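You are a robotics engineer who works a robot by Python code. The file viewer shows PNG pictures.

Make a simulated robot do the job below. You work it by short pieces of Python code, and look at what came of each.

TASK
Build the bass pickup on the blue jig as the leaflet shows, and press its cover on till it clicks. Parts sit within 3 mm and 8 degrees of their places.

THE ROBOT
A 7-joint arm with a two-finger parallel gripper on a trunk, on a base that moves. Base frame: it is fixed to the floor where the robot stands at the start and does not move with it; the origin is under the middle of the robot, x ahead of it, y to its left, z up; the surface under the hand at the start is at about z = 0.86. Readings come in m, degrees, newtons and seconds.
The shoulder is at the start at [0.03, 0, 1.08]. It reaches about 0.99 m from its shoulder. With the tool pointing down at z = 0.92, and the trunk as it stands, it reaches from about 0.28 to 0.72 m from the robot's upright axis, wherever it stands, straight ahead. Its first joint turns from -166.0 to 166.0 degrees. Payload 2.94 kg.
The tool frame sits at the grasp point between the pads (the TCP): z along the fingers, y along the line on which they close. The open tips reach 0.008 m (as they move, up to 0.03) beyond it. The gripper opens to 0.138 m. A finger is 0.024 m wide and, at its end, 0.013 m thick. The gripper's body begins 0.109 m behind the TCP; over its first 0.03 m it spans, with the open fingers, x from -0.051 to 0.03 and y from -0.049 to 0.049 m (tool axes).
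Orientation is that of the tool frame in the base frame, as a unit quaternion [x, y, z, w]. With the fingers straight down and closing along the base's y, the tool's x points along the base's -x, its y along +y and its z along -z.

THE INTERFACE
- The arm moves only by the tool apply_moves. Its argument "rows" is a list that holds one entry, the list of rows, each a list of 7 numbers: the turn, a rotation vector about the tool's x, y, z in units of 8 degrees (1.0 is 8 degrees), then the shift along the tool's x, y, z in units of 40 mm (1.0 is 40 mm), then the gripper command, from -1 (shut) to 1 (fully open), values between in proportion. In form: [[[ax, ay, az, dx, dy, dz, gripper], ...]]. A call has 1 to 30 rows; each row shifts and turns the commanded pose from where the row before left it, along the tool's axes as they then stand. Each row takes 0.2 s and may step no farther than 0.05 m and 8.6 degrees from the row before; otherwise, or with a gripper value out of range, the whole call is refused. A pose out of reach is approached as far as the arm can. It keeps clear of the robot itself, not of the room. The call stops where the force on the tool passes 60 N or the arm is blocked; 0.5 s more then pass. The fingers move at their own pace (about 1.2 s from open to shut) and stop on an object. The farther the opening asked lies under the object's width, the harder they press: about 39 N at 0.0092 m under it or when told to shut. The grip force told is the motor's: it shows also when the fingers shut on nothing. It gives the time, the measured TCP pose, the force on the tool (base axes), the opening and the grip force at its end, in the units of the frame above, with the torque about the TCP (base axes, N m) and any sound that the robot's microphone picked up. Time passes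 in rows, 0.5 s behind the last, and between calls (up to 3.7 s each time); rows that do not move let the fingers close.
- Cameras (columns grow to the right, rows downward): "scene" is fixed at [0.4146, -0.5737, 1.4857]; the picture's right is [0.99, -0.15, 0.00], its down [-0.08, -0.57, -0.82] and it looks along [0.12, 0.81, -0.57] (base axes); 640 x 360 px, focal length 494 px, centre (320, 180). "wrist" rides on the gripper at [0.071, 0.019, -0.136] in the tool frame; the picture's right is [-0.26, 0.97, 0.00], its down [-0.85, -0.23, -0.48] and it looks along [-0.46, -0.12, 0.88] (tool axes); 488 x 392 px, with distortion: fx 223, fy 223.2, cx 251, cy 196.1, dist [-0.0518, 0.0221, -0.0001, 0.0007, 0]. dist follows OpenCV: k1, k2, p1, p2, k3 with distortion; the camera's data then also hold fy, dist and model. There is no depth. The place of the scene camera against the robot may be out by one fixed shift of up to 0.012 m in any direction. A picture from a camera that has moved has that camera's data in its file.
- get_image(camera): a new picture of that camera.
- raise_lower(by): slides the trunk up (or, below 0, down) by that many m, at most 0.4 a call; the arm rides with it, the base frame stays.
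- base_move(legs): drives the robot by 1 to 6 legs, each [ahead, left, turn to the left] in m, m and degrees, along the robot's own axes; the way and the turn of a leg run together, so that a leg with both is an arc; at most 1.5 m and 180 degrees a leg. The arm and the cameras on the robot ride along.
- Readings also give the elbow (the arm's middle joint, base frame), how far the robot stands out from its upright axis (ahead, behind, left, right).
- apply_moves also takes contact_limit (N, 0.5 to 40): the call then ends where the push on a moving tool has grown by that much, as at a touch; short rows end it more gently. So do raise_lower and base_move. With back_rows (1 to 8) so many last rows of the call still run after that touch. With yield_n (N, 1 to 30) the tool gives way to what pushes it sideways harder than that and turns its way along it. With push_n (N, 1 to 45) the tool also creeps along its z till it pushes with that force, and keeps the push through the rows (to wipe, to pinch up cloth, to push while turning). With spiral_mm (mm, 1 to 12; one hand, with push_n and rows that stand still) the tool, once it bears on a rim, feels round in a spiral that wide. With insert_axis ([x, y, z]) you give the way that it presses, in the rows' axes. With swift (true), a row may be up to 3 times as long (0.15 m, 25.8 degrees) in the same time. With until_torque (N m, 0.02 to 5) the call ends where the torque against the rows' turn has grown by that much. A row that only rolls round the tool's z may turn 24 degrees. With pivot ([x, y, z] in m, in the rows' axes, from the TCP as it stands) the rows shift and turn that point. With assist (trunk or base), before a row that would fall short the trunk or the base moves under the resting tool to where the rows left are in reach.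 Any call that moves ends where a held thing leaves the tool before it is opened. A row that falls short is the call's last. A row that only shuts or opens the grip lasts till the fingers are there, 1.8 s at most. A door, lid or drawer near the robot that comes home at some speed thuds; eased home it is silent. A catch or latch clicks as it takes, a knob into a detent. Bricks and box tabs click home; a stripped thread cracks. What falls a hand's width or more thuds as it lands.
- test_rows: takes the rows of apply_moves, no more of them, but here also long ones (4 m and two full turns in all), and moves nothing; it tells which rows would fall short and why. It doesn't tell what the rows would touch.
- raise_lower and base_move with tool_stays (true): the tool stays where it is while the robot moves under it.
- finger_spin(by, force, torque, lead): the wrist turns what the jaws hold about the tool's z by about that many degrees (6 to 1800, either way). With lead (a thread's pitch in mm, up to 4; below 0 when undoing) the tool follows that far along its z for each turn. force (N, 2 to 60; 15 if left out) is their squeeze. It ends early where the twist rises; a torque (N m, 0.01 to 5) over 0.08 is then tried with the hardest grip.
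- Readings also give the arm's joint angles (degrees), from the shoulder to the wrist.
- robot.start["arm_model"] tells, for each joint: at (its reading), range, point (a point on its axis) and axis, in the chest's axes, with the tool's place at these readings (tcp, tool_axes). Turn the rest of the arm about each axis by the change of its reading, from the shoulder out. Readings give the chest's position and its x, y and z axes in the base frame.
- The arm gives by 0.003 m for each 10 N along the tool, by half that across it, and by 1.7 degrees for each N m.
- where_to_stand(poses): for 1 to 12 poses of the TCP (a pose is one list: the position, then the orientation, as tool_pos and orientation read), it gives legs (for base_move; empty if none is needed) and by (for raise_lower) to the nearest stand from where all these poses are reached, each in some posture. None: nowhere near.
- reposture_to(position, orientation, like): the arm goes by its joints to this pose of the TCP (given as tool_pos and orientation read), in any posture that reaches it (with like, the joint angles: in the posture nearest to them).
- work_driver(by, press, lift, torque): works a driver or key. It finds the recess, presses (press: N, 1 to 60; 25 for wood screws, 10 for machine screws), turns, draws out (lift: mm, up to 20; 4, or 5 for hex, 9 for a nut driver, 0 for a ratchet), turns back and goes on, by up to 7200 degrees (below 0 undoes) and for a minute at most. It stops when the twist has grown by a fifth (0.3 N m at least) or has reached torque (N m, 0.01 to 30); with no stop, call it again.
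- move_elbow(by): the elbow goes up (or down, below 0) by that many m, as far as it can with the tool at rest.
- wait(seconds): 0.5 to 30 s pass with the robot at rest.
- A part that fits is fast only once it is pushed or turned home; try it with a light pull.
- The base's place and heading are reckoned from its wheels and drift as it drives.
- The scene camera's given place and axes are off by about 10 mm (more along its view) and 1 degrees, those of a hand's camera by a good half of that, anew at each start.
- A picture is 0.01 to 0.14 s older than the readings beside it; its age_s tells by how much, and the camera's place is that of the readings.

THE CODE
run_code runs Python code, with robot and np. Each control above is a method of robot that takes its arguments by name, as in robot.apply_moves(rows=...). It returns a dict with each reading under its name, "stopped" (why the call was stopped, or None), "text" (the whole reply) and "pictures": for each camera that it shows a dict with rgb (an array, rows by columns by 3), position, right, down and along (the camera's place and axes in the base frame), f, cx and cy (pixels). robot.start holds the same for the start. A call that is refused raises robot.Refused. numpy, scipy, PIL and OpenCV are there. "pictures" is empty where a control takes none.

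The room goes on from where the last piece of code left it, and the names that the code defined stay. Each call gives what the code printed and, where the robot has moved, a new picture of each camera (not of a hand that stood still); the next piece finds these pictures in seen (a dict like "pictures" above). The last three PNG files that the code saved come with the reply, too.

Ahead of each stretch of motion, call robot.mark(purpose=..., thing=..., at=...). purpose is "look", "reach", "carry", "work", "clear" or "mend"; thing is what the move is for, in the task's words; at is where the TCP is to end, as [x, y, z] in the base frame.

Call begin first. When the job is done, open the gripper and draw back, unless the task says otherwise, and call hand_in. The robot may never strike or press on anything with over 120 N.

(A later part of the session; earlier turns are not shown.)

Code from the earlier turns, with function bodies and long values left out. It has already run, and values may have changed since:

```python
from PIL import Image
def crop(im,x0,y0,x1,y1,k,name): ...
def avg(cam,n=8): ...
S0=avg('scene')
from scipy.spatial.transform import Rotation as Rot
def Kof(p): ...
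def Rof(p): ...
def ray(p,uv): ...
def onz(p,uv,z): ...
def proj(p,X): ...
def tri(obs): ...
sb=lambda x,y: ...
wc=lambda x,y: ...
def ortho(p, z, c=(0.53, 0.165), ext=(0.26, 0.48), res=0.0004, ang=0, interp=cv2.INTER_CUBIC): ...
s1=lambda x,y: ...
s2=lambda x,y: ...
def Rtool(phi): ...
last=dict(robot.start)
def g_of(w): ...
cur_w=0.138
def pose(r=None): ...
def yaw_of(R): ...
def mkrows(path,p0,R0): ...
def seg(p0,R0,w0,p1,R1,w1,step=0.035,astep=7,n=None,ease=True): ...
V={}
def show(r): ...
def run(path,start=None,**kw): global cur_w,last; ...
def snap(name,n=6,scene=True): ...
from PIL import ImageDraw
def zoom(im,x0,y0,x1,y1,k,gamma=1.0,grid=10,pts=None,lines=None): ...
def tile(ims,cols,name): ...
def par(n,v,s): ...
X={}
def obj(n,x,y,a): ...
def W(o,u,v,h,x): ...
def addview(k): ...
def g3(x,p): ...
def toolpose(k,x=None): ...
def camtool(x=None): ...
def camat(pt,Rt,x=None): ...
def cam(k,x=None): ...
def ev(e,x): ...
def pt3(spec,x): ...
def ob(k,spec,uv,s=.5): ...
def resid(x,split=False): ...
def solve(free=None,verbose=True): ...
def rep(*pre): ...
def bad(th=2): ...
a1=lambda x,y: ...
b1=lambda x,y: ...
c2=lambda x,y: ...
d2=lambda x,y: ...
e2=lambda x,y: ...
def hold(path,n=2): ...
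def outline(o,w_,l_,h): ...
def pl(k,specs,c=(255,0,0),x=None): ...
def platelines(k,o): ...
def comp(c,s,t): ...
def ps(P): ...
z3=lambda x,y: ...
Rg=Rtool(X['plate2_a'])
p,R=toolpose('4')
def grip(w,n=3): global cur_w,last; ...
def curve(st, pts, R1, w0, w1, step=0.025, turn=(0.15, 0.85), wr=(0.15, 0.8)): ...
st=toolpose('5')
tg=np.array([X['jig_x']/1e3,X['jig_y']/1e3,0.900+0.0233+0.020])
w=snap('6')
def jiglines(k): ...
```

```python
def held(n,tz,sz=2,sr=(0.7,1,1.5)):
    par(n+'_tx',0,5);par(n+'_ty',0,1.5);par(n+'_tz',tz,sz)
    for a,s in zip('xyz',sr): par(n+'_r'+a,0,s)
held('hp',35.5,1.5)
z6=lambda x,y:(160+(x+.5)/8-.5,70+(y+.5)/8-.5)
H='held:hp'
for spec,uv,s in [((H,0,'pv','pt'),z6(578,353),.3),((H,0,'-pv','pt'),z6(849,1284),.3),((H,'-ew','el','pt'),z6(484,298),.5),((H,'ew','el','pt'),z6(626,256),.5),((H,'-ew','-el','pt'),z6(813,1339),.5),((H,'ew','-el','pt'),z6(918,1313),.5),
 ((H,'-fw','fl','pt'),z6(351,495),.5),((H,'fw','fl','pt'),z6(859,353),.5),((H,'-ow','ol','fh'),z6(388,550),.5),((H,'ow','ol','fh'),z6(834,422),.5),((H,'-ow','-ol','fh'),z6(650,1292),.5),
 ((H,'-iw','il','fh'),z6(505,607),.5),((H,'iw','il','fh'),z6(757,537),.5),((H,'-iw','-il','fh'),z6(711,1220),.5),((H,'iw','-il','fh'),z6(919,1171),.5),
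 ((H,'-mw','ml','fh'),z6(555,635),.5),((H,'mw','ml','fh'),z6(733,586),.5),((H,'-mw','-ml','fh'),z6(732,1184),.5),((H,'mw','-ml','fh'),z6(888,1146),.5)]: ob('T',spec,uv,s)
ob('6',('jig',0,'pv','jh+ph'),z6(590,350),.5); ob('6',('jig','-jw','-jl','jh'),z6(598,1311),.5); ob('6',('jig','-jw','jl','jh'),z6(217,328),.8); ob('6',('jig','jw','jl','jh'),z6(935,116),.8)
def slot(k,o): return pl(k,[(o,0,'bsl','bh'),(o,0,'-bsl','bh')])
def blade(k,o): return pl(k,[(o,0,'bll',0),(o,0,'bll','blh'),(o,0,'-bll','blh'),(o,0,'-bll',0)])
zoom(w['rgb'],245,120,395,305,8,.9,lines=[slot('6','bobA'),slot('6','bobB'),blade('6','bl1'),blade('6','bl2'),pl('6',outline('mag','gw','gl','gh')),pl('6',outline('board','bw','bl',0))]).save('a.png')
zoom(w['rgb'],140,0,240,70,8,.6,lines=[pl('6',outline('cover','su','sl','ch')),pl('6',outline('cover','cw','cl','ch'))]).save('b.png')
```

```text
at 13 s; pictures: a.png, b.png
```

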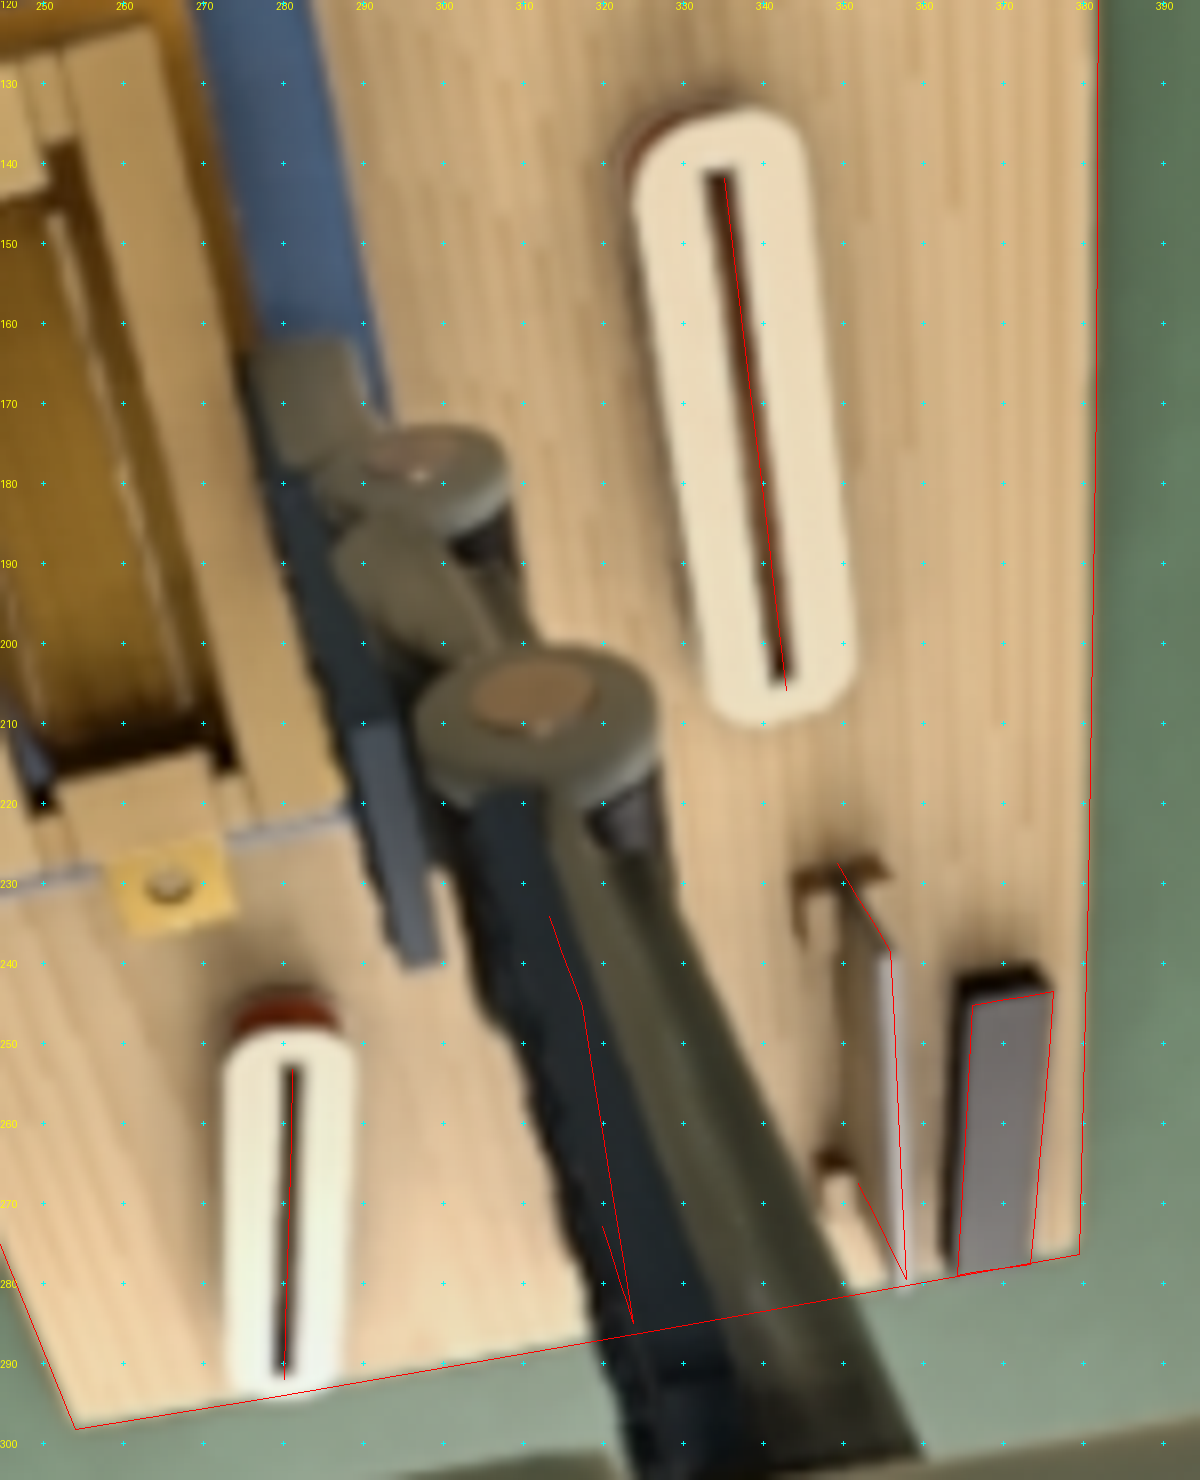

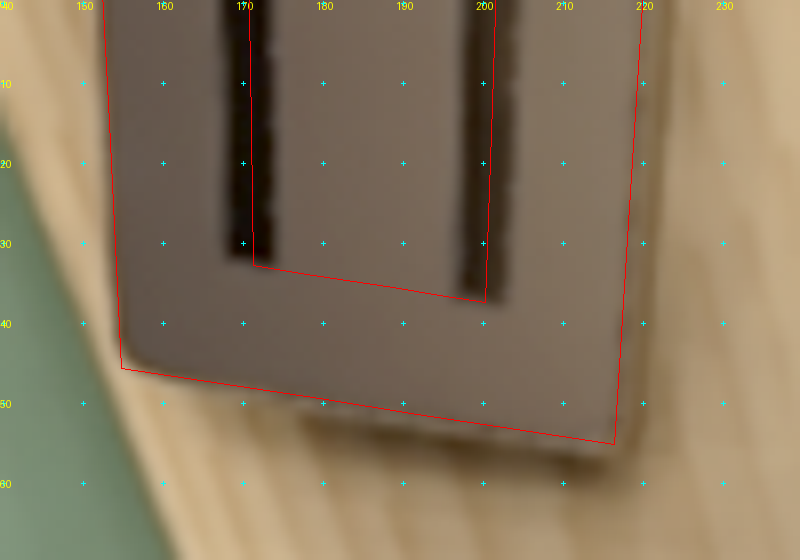

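```python
y6=lambda x,y:(245+(x+.5)/8-.5,120+(y+.5)/8-.5); x6=lambda x,y:(140+(x+.5)/8-.5,(y+.5)/8-.5)
for spec,uv,s in [(('bobA',0,'bsl','bh'),y6(719,169),.4),(('bobA',0,'-bsl','bh'),y6(783,685),.4),(('bobB',0,'bsl','bh'),y6(293,1064),.4),(('bobB',0,'-bsl','bh'),y6(283,1378),.4),
 (('bl2',0,'bll','blh'),y6(888,953),.5),(('bl2',0,'-bll','blh'),y6(902,1292),.8),(('mag','-gw','gl','gh'),y6(971,1002),.5),(('mag','gw','gl','gh'),y6(1054,990),.5),(('mag','-gw','gl',0),y6(955,974),.7),(('mag','gw','gl',0),y6(1034,963),.7),
 (('cover','-su','-sl','ch'),x6(250,264),.4),(('cover','su','-sl','ch'),x6(481,302),.4)]: ob('6',spec,uv,s)
t6=lambda x,y:(270+(x+.5)/12-.5,160+(y+.5)/12-.5)
solve(); rep('he','zb','jig','j','ph','hp','v6','pt','pv','mag','g','bl','bob','bh','fh','iw','mw','il','ml'); bad()
def heldpose(n,P):
    R=Rot.from_rotvec(np.radians(g3(X,n+'_r'))); return P[0]+P[1].apply(g3(X,n+'_t')/1000),P[1]*R
def toolfor(n,c,ang):
    R=Rot.from_rotvec(np.radians(g3(X,n+'_r'))); Rt=Rtool(ang)*R.inv(); return np.array(c)-Rt.apply(g3(X,n+'_t')/1000),Rt
print('plate',ps(heldpose('hp',toolpose('6'))),'jig',pt3(('jig',0,0,'jh'),X),X['jig_a'])
print('now',ps(toolpose('6')),'goal',ps(toolfor('hp',pt3(('jig',0,0,'jh'),X),X['jig_a'])))
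```

```text
cost 100.29115492177377 n 396 it 3
he_tx=8.31±0.54; he_rx=-0.25±0.13; he_ty=3.26±0.52; he_ry=-0.39±0.15; he_tz=-9.07±0.92; he_rz=-0.02±0.12; jig_x=487.95±0.50; jig_y=161.21±0.71; jig_a=6.57±0.21; bobA_x=576.15±0.58; bobA_y=138.54±0.80; bobA_a=8.15±0.33; bobB_x=503.64±0.79; bobB_y=3.83±1.27; bobB_a=-6.05±0.45; bl1_x=554.85±0.99; bl1_y=19.52±1.40; bl1_a=6.67±0.97; bl2_x=599.46±0.90; bl2_y=23.02±1.27; bl2_a=6.56±0.66; mag_x=624.42±0.98; mag_y=2.04±1.30; mag_a=3.35±0.70; zb=864.78±1.14; bl=214.45±0.76; jw=38.89±0.27; jl=68.45±0.34; jh=23.24±0.69; pv=56.87±0.24; ph=8.74±0.72; pt=2.40±0.72; fh=10.99±0.71; iw=12.48±0.15; il=37.33±0.21; mw=9.03±0.15; ml=33.28±0.20; bh=11.69±0.60; bll=36.44±0.49; blh=21.54±0.72; gw=6.38±0.27; gl=31.98±0.53; gh=6.86±0.63; v6_tx=0.13±0.46; v6_rx=-0.02±0.10; v6_ty=-0.21±0.47; v6_ry=-0.01±0.10; v6_tz=0.16±0.46; v6_rz=-0.03±0.09; hp_tx=1.72±0.45; hp_ty=0.07±0.21; hp_tz=35.09±1.05; hp_rx=0.38±0.55; hp_ry=-0.14±0.45; hp_rz=0.36±0.18
2 ('plate2', '-ow', '-ol', 'fh')  [-1.4 -0.2]
plate [488.  162.8 908.1] yaw 6.33 tilt [-0.65 -0.35] jig [0.488  0.1612 0.888 ] 6.570034077428864
now [488.3 161.2 943.2] yaw 6.69 tilt [-0.28 -0.17] goal [487.9 159.4 923.1] yaw 6.93 tilt [0.36 0.18]
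at 13 s; pictures: none, as the robot has not moved
```

```python
G=toolfor('hp',pt3(('jig',0,0,'jh'),X),X['jig_a'])
st=toolpose('6')
r=run(hold(seg(*st,0.035,G[0]+[0,0,0.0105],G[1],0.035,step=0.004)),start=st)
w=snap('7'); addview('7'); print(ps(G),ps(toolpose('7')))
tile([zoom(w['rgb'],170,70,310,245,6,.8,lines=jiglines('7')),zoom(w['scene']['rgb'],275,180,340,255,12,.8,lines=jiglines('S'))],2,'a.png')
```

```text
pos [0.4878 0.159  0.9333] yaw 6.65 tilt [0.38 0.43] F [0.2, -0.3, -1.1] M [0.01, 0.02, -0.03] w 0.044 gf 33.9 stop None []
[487.9 159.4 923.1] yaw 6.93 tilt [0.36 0.18] [489.  159.4 932.2] yaw 6.69 tilt [0.4  0.36]
at 14 s; pictures: scene, wrist, a.png
```

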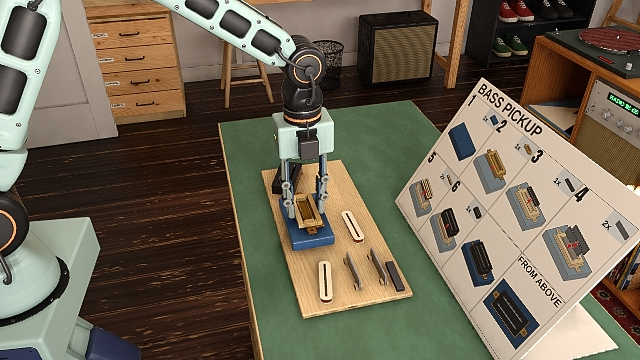

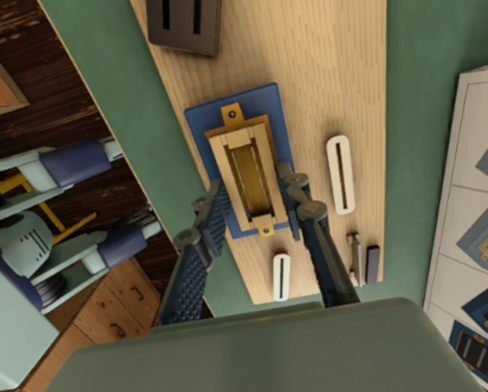

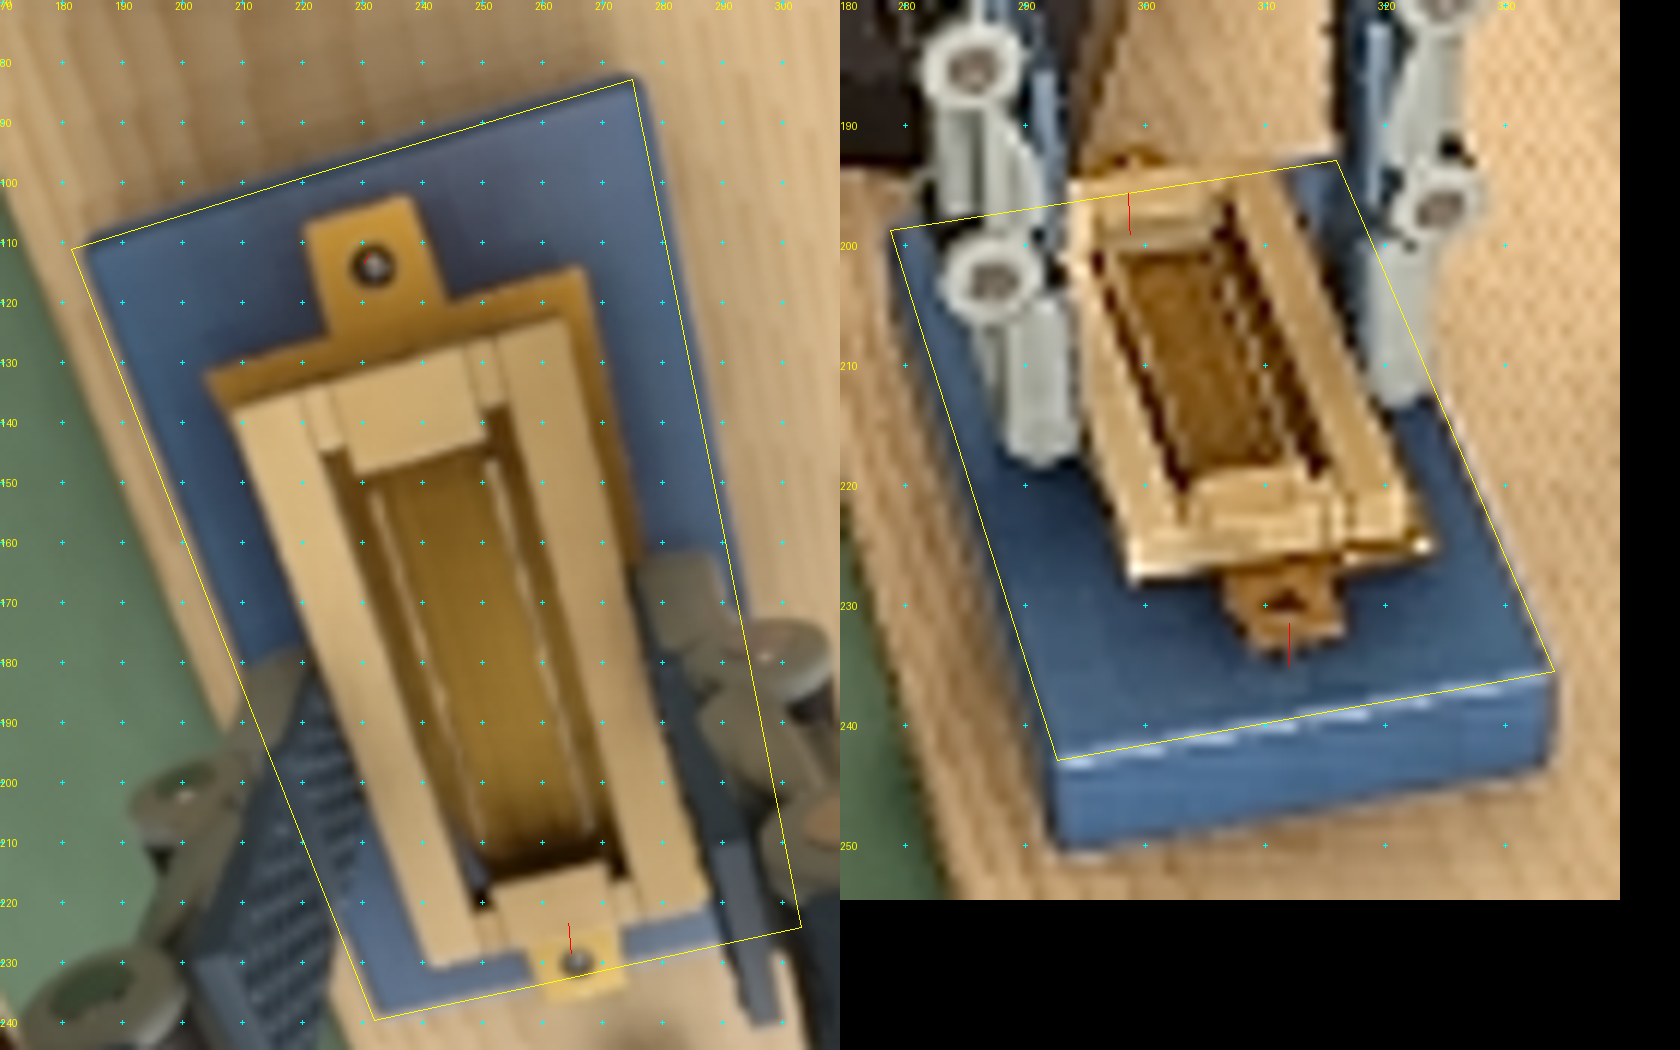

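```python
def rel(d,w=None,n=None,step=0.003,holdn=0,**kw):
    # shift by d (base axes) without turning
    P=pose(); w=cur_w if w is None else w
    path=seg(*P,cur_w,P[0]+np.array(d,float),P[1],w,step=step,n=n,ease=False)
    return run(hold(path,holdn),start=P,**kw)
def down(dz,**kw):
    return rel([0,0,-dz],**kw)
r=down(0.013,step=0.002,contact_limit=6)
w=snap('8'); addview('8'); print(ps(toolpose('8')))
tile([zoom(w['rgb'],170,70,310,255,6,.8),zoom(w['scene']['rgb'],275,180,340,255,12,.8)],2,'a.png')
```

```text
pos [0.4876 0.1592 0.9243] yaw 6.65 tilt [0.38 0.43] F [0.1, 0.8, 1.1] M [0.01, 0.0, 0.03] w 0.044 gf 33.9 stop stopped in row 7: the force on the tool changed by as much as was asked; the commanded pose now lies on the row's line, as far along as the tool got []
[488.6 160.2 924.5] yaw 6.70 tilt [0.4 0.3]
at 16 s; pictures: scene, wrist, a.png
```

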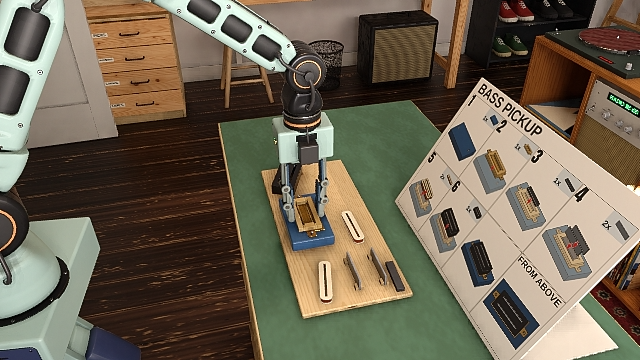

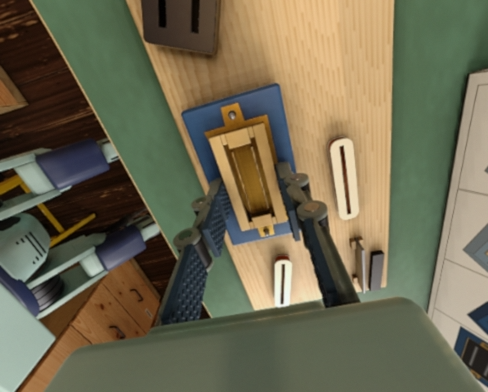

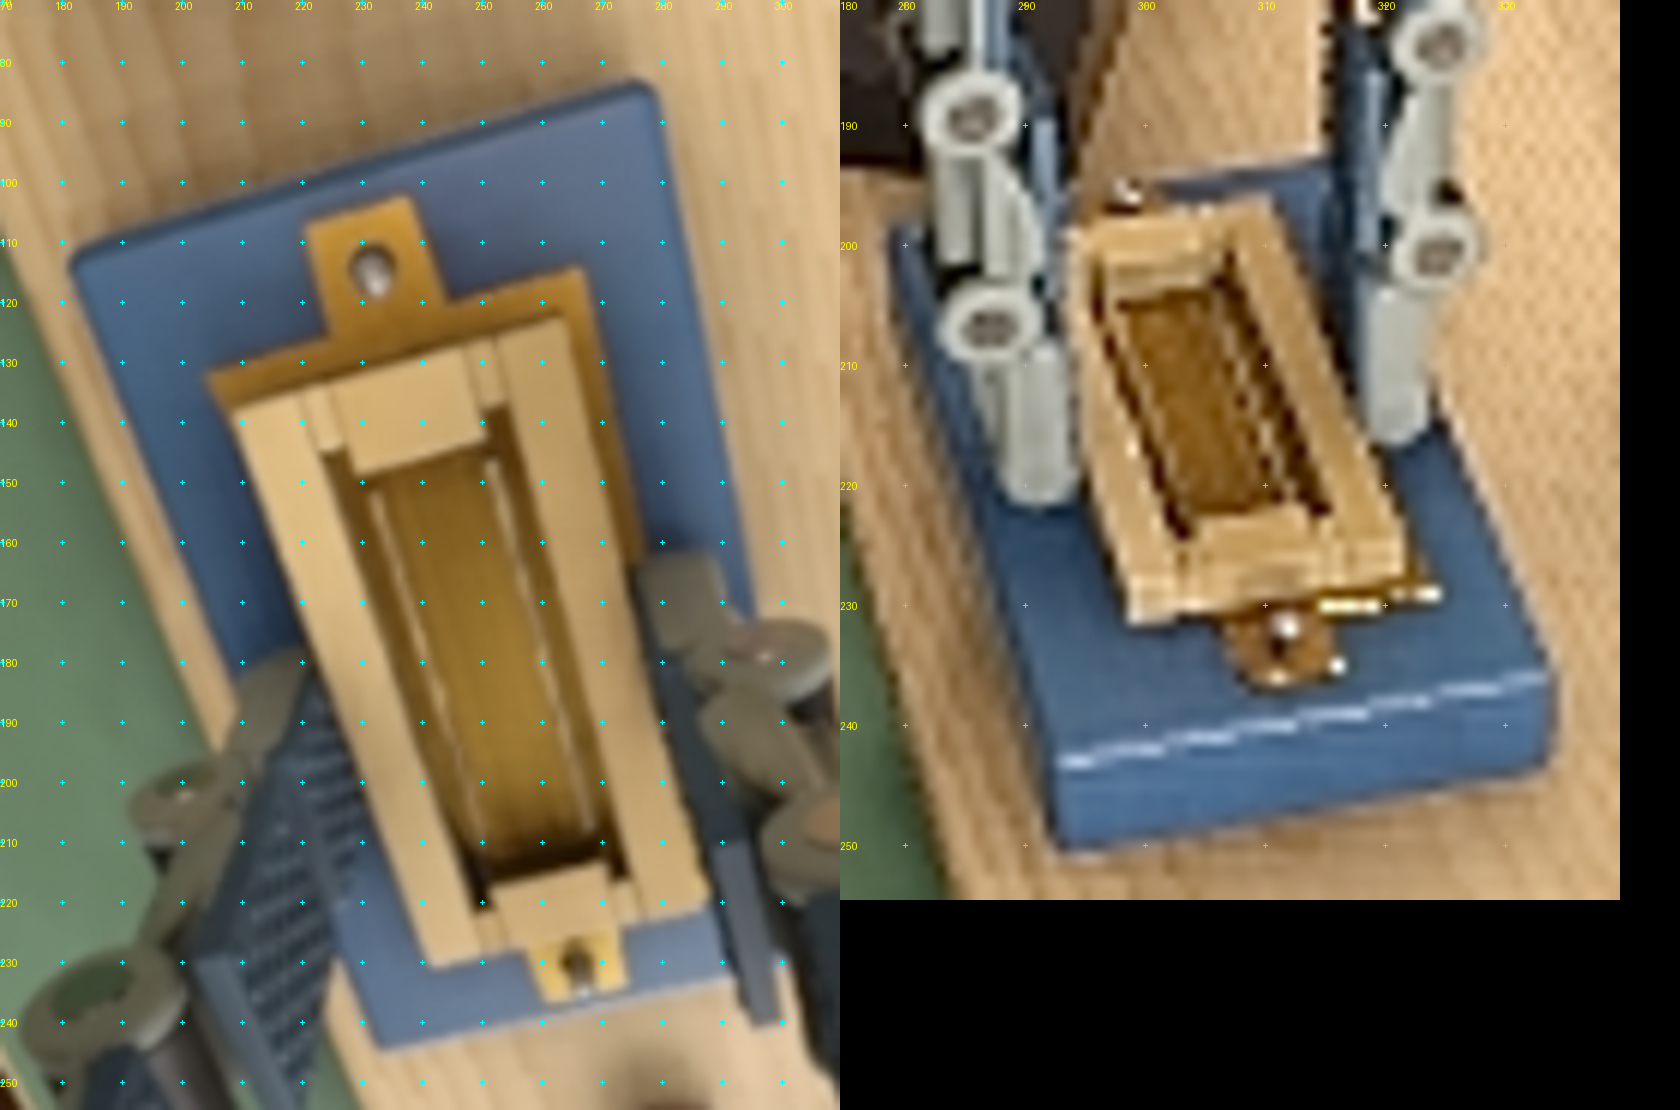

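```python
z8=lambda x,y:(170+(x+.5)/6-.5,70+(y+.5)/6-.5)
c8=cam('8')
tile([zoom(V['8']['rgb'],335,225,395,300,12,.9,lines=[blade('8','bl2'),pl('8',outline('mag','gw','gl','gh'))]),zoom(S0['rgb'],355,235,415,310,12,.9,lines=[blade('S','bl2'),pl('S',outline('mag','gw','gl','gh'))])],2,'a.png')
def orth(k,o,h,ext=(0.07,0.14),res=0.0001,img=None,gamma=.8,grid=5):
    c=cam(k)
    if img is not None: c['rgb']=img
    a=ortho(c,(X['zb']+h)/1e3,(X[o+'_x']/1e3,X[o+'_y']/1e3),ext,res,X[o+'_a'])
    I=Image.fromarray(((a/255.)**gamma*255).astype(np.uint8)); d=ImageDraw.Draw(I); Hh,Ww=a.shape[:2]; s=0.001/res
    for u in range(-100,101,grid):
        y=(Hh-1)/2-u*s
        if 0<=y<Hh:
            d.text((0,y-5),str(u),fill=(255,255,0))
            for v in range(-100,101,grid):
                x=(Ww-1)/2-v*s; d.line([x-2,y,x+2,y],fill=(0,255,255)); d.line([x,y-2,x,y+2],fill=(0,255,255))
    for v in range(-100,101,10): d.text(((Ww-1)/2-v*s-6,0),str(v),fill=(255,255,0))
    return I
tile([orth('1','plate',5,(0.04,0.11)),orth('2','plate2',5,(0.04,0.11)),orth('3','plate2',5,(0.04,0.11))],1,'b.png')
```

```text
at 16 s; pictures: a.png, b.png
```

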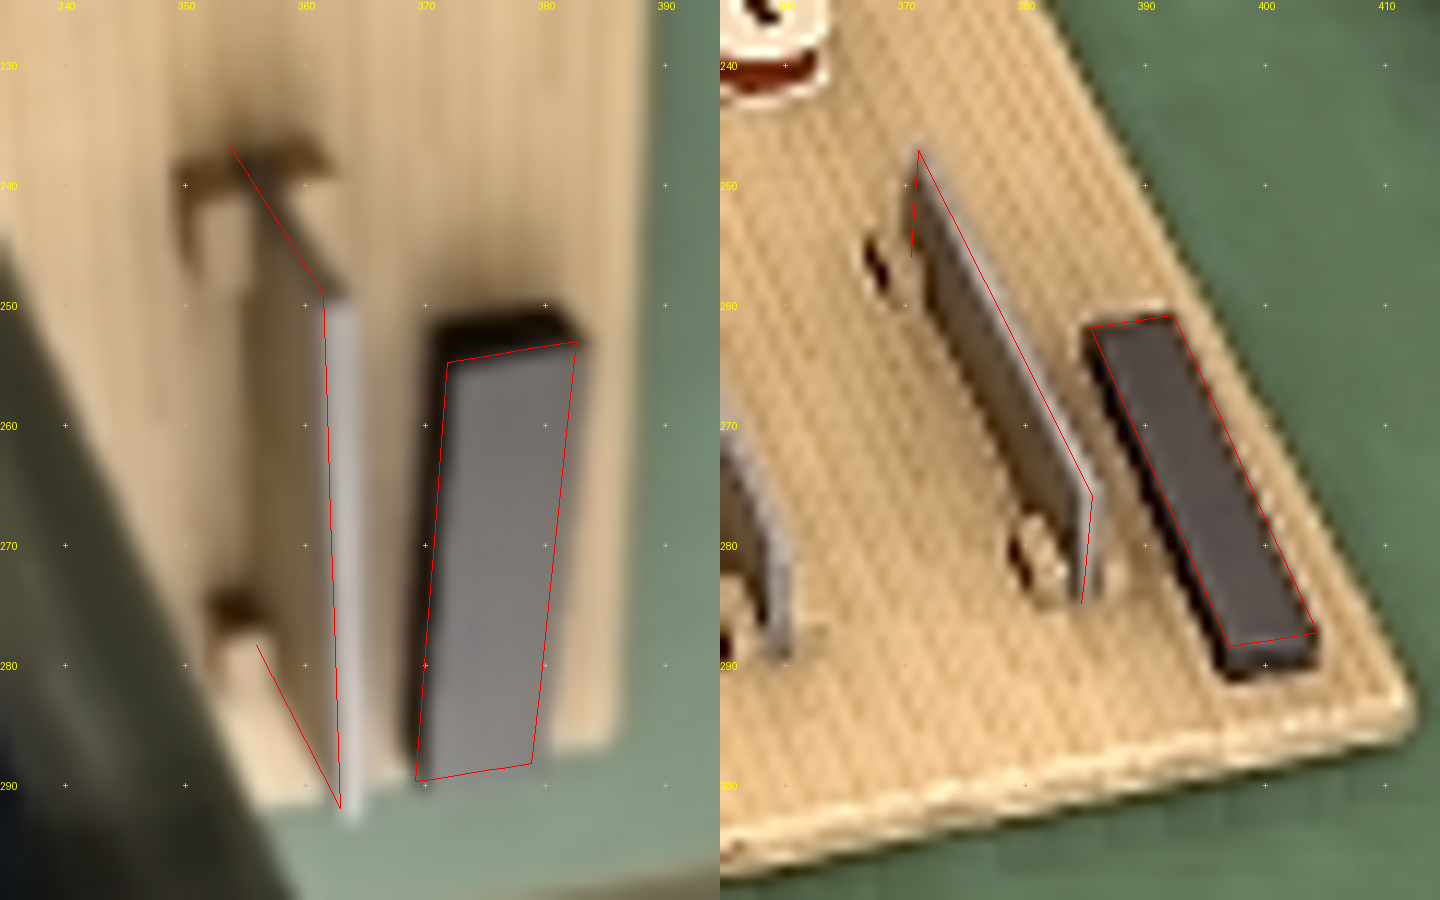

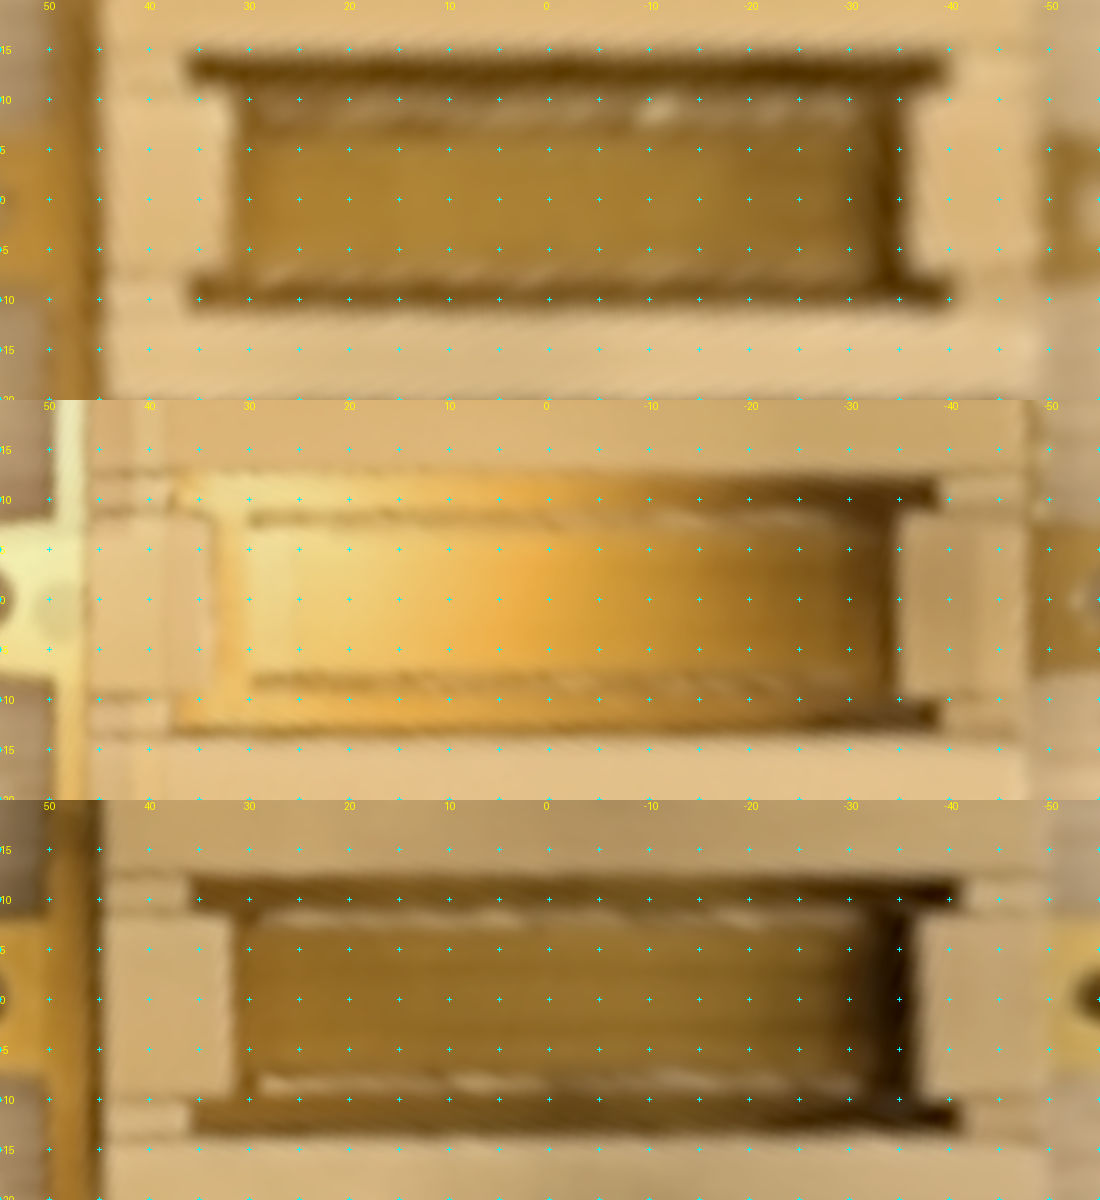

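```python
st=toolpose('8'); st=((st[0]+pose()[0])/2,st[1])
robot.mark(purpose='clear',thing='brass base plate',at=[0.488,0.160,0.955])
r=grip(0.056,2)
path=seg(*st,0.056,st[0]+[0,0,0.022],st[1],0.056,n=2,ease=False)
r=run(path,start=st)
w=snap('9'); addview('9')
st=toolpose('9')
robot.mark(purpose='reach',thing='magnet',at=[0.624,0.002,0.897])
tg=np.array([X['mag_x']/1e3,X['mag_y']/1e3,0.925])
path=curve(st,[st[0]+[0.012,-0.014,0.02],tg+[0,0,0.035],tg],Rtool(X['mag_a']+90),0.056,0.08,step=0.03,turn=(0.05,0.9))
print(len(path),robot.test_rows(rows=[mkrows(path,*st)])['text'])
```

```text
pos [0.4882 0.1613 0.9241] yaw 7.22 tilt [0.23 0.26] F [-0.3, 0.0, 0.5] M [0.01, 0.0, 0.03] w 0.0561 gf 0.0 stop None []
pos [0.4859 0.1583 0.9477] yaw 7.13 tilt [0.3  0.34] F [-1.1, 0.4, 0.0] M [-0.03, 0.0, 0.02] w 0.0561 gf 0.1 stop None []
25 every row is in reach
at 18 s; pictures: scene, wrist
```

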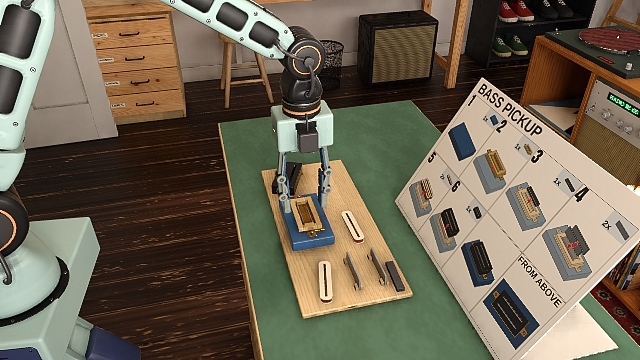

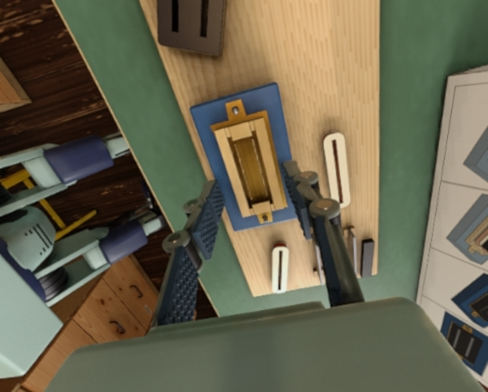

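```python
def curve(st,pts,R1,w0,w1,step=0.025,turn=(0.15,0.85),wr=(0.15,0.8),amax=7.5):
    P=[st[0]]+[np.array(q,float) for q in pts]; D=[P[0]]
    for i in range(1,len(P)-1):
        a,b,c=P[i-1:i+2]; r=min(0.5*np.linalg.norm(a-b),0.5*np.linalg.norm(c-b),0.03)
        A=b+(a-b)/np.linalg.norm(a-b)*r; C=b+(c-b)/np.linalg.norm(c-b)*r
        D+=[(1-t)**2*A+2*t*(1-t)*b+t*t*C for t in np.linspace(0,1,9)]
    D=np.array(D+[P[-1]]); s=np.r_[0,np.cumsum(np.linalg.norm(np.diff(D,axis=0),axis=1)+1e-9)]
    rv=(st[1].inv()*R1).as_rotvec()
    n=max(int(np.ceil(1.4*s[-1]/step)),int(np.ceil(1.38*np.degrees(np.linalg.norm(rv))/(turn[1]-turn[0])/amax)),2); out=[]
    for i in range(1,n+1):
        t=i/n; t=0.25*t+0.75*(3*t*t-2*t**3)
        q=np.array([np.interp(t*s[-1],s,D[:,j]) for j in range(3)])
        f=lambda ab:float(np.clip((t-ab[0])/(ab[1]-ab[0]),0,1))
        out.append((q,st[1]*Rot.from_rotvec(rv*f(turn)),w0+(w1-w0)*f(wr)))
    return out
path=curve(st,[st[0]+[0.012,-0.014,0.015],tg+[0,0,0.035],tg],Rtool(X['mag_a']+90),0.056,0.08,step=0.03,turn=(0.03,0.92))
r=run(hold(path),start=st)
w=snap('10'); addview('10'); print(tg,ps(toolpose('10')))
obj('base',X['jig_x'],X['jig_y'],X['jig_a'])
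def baselines(k): return [pl(k,outline('base','fw','fl','jh+pt')),pl(k,outline('base','ow','ol','jh+fh')),pl(k,outline('base','ew','el','jh+pt')),pl(k,outline('base','iw','il','jh+fh'))]
zoom(V['9']['rgb'],180,75,305,240,8,.8,lines=baselines('9')).save('b.png')
k='10'
zoom(w['rgb'],150,20,370,230,7,.8,lines=[slot(k,'bobA'),slot(k,'bobB'),blade(k,'bl1'),blade(k,'bl2'),pl(k,outline('mag','gw','gl','gh')),pl(k,outline('board','bw','bl',0))]).save('a.png')
```

```text
pos [0.6241 0.0017 0.9252] yaw 92.75 tilt [ 0.   -0.11] F [-0.2, 0.5, -0.6] M [-0.02, 0.01, -0.01] w 0.0794 gf 0.0 stop None []
[0.6244 0.002  0.925 ] [625.6   2.4 925.6] yaw 92.77 tilt [ 0.03 -0.16]
at 22 s; pictures: scene, wrist, b.png, a.png
```

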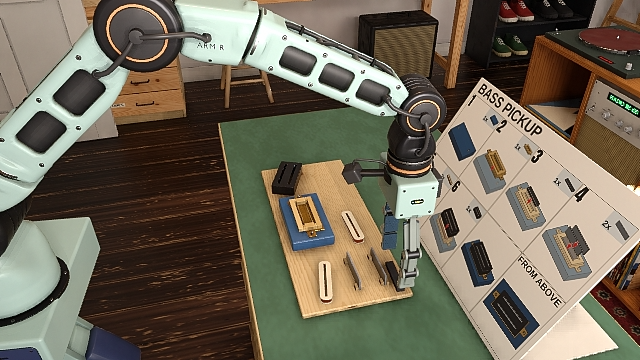

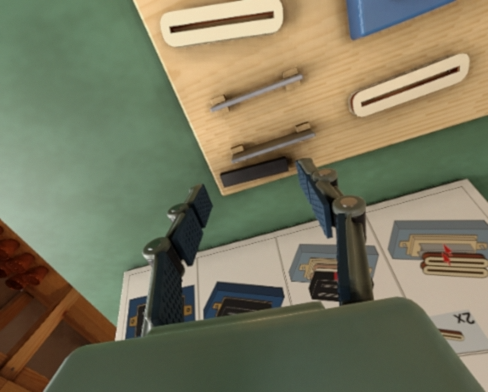

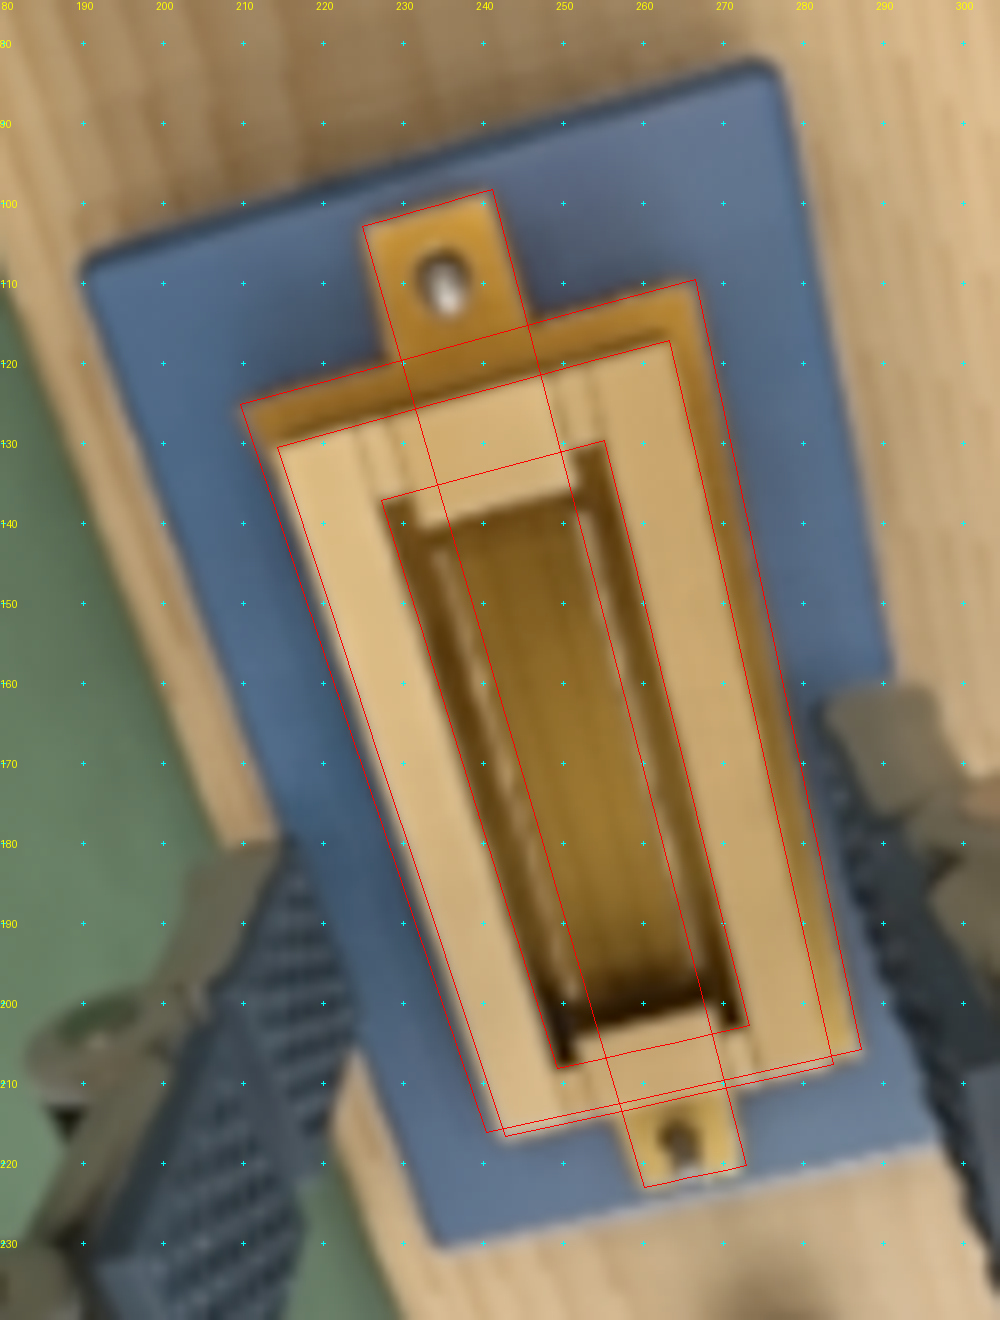

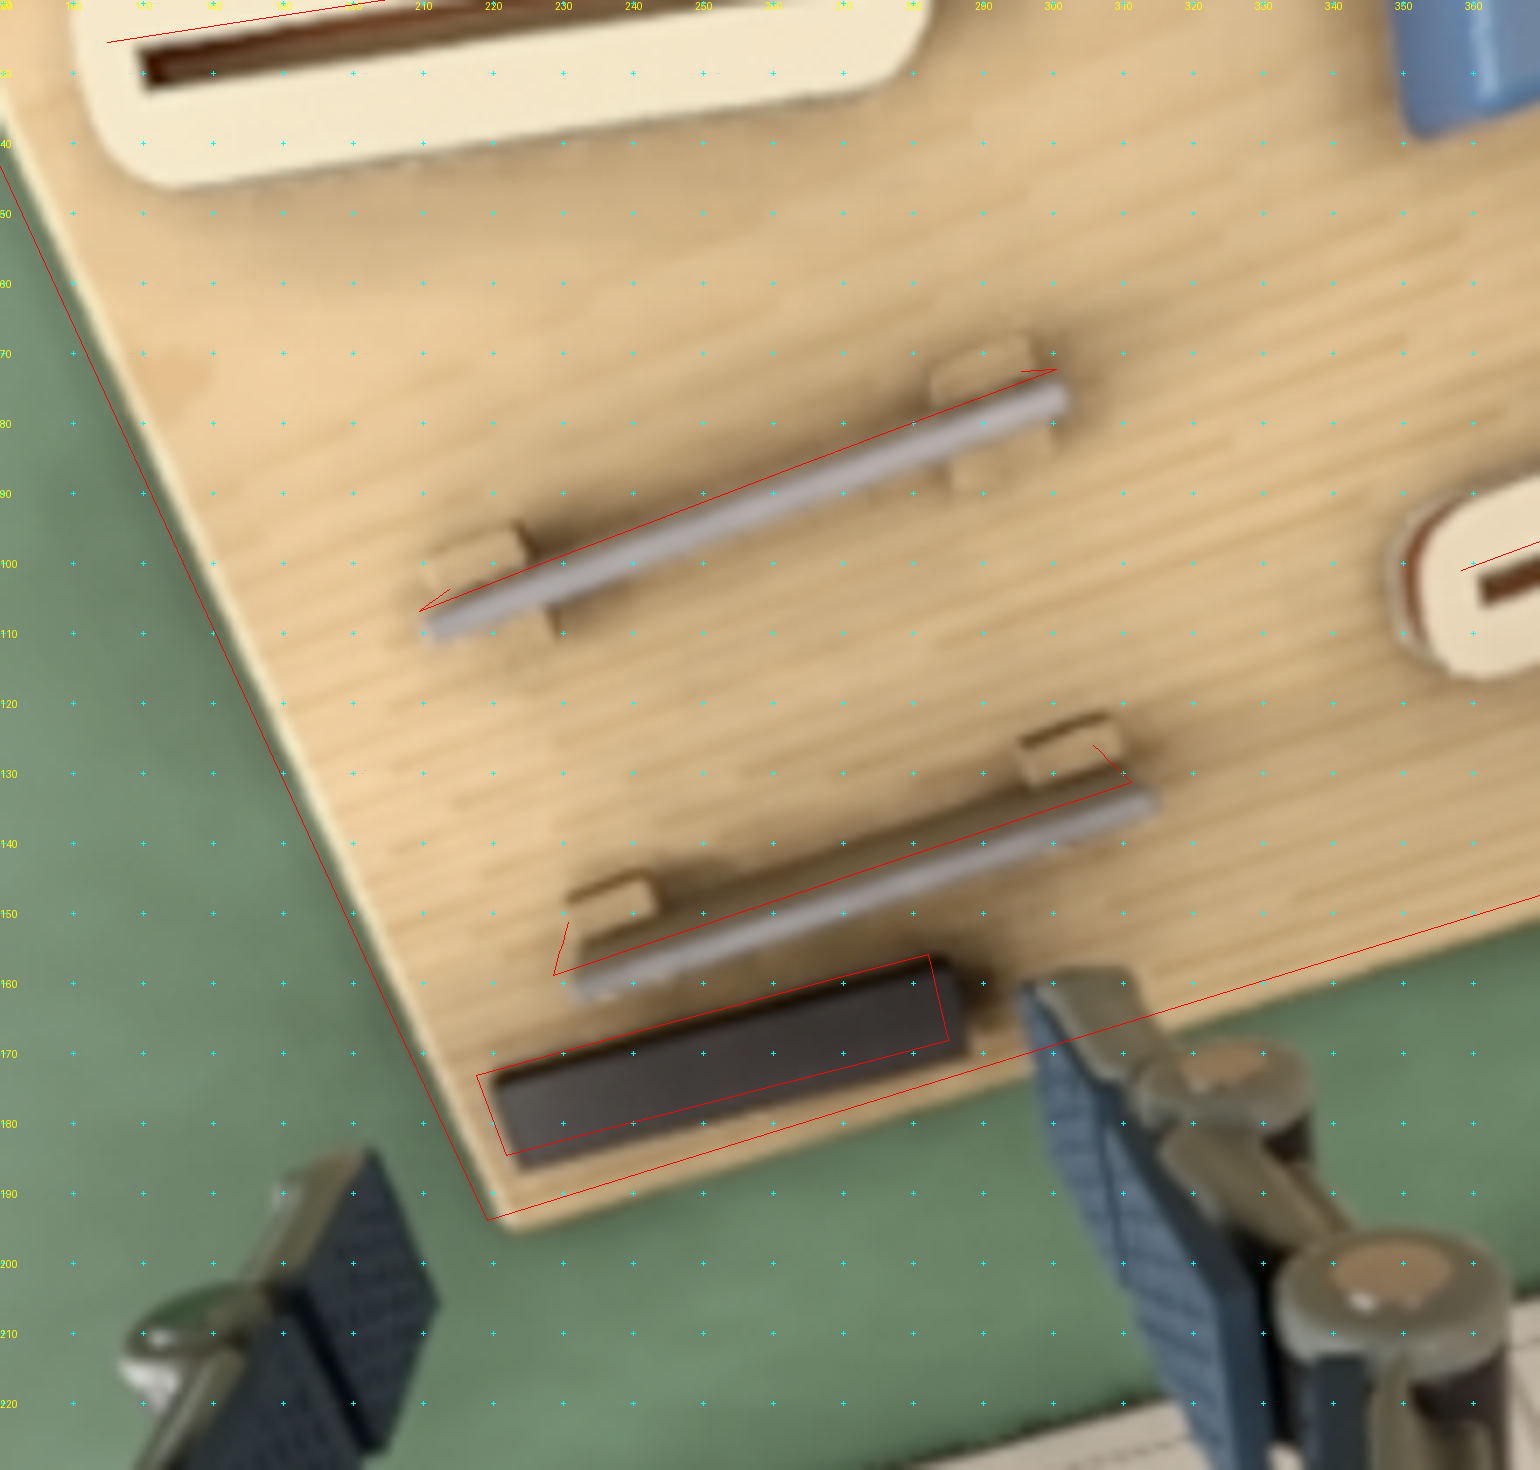

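```python
zoom(w['rgb'],150,0,488,125,5,.9,lines=[slot(k,'bobA'),slot(k,'bobB')]).save('a.png')
zoom(w['rgb'][::-1,::-1],0,55,370,200,4,.7,grid=0).save('b.png')
zoom(w['scene']['rgb'],370,200,440,305,10,.8,lines=[(proj(cam('S'),[toolpose('10')[0]+toolpose('10')[1].apply([a,-.053,.0265]) for a in (-.012,.012)]),(255,0,0))]).save('c.png')
```

```text
at 22 s; pictures: a.png, b.png, c.png
```

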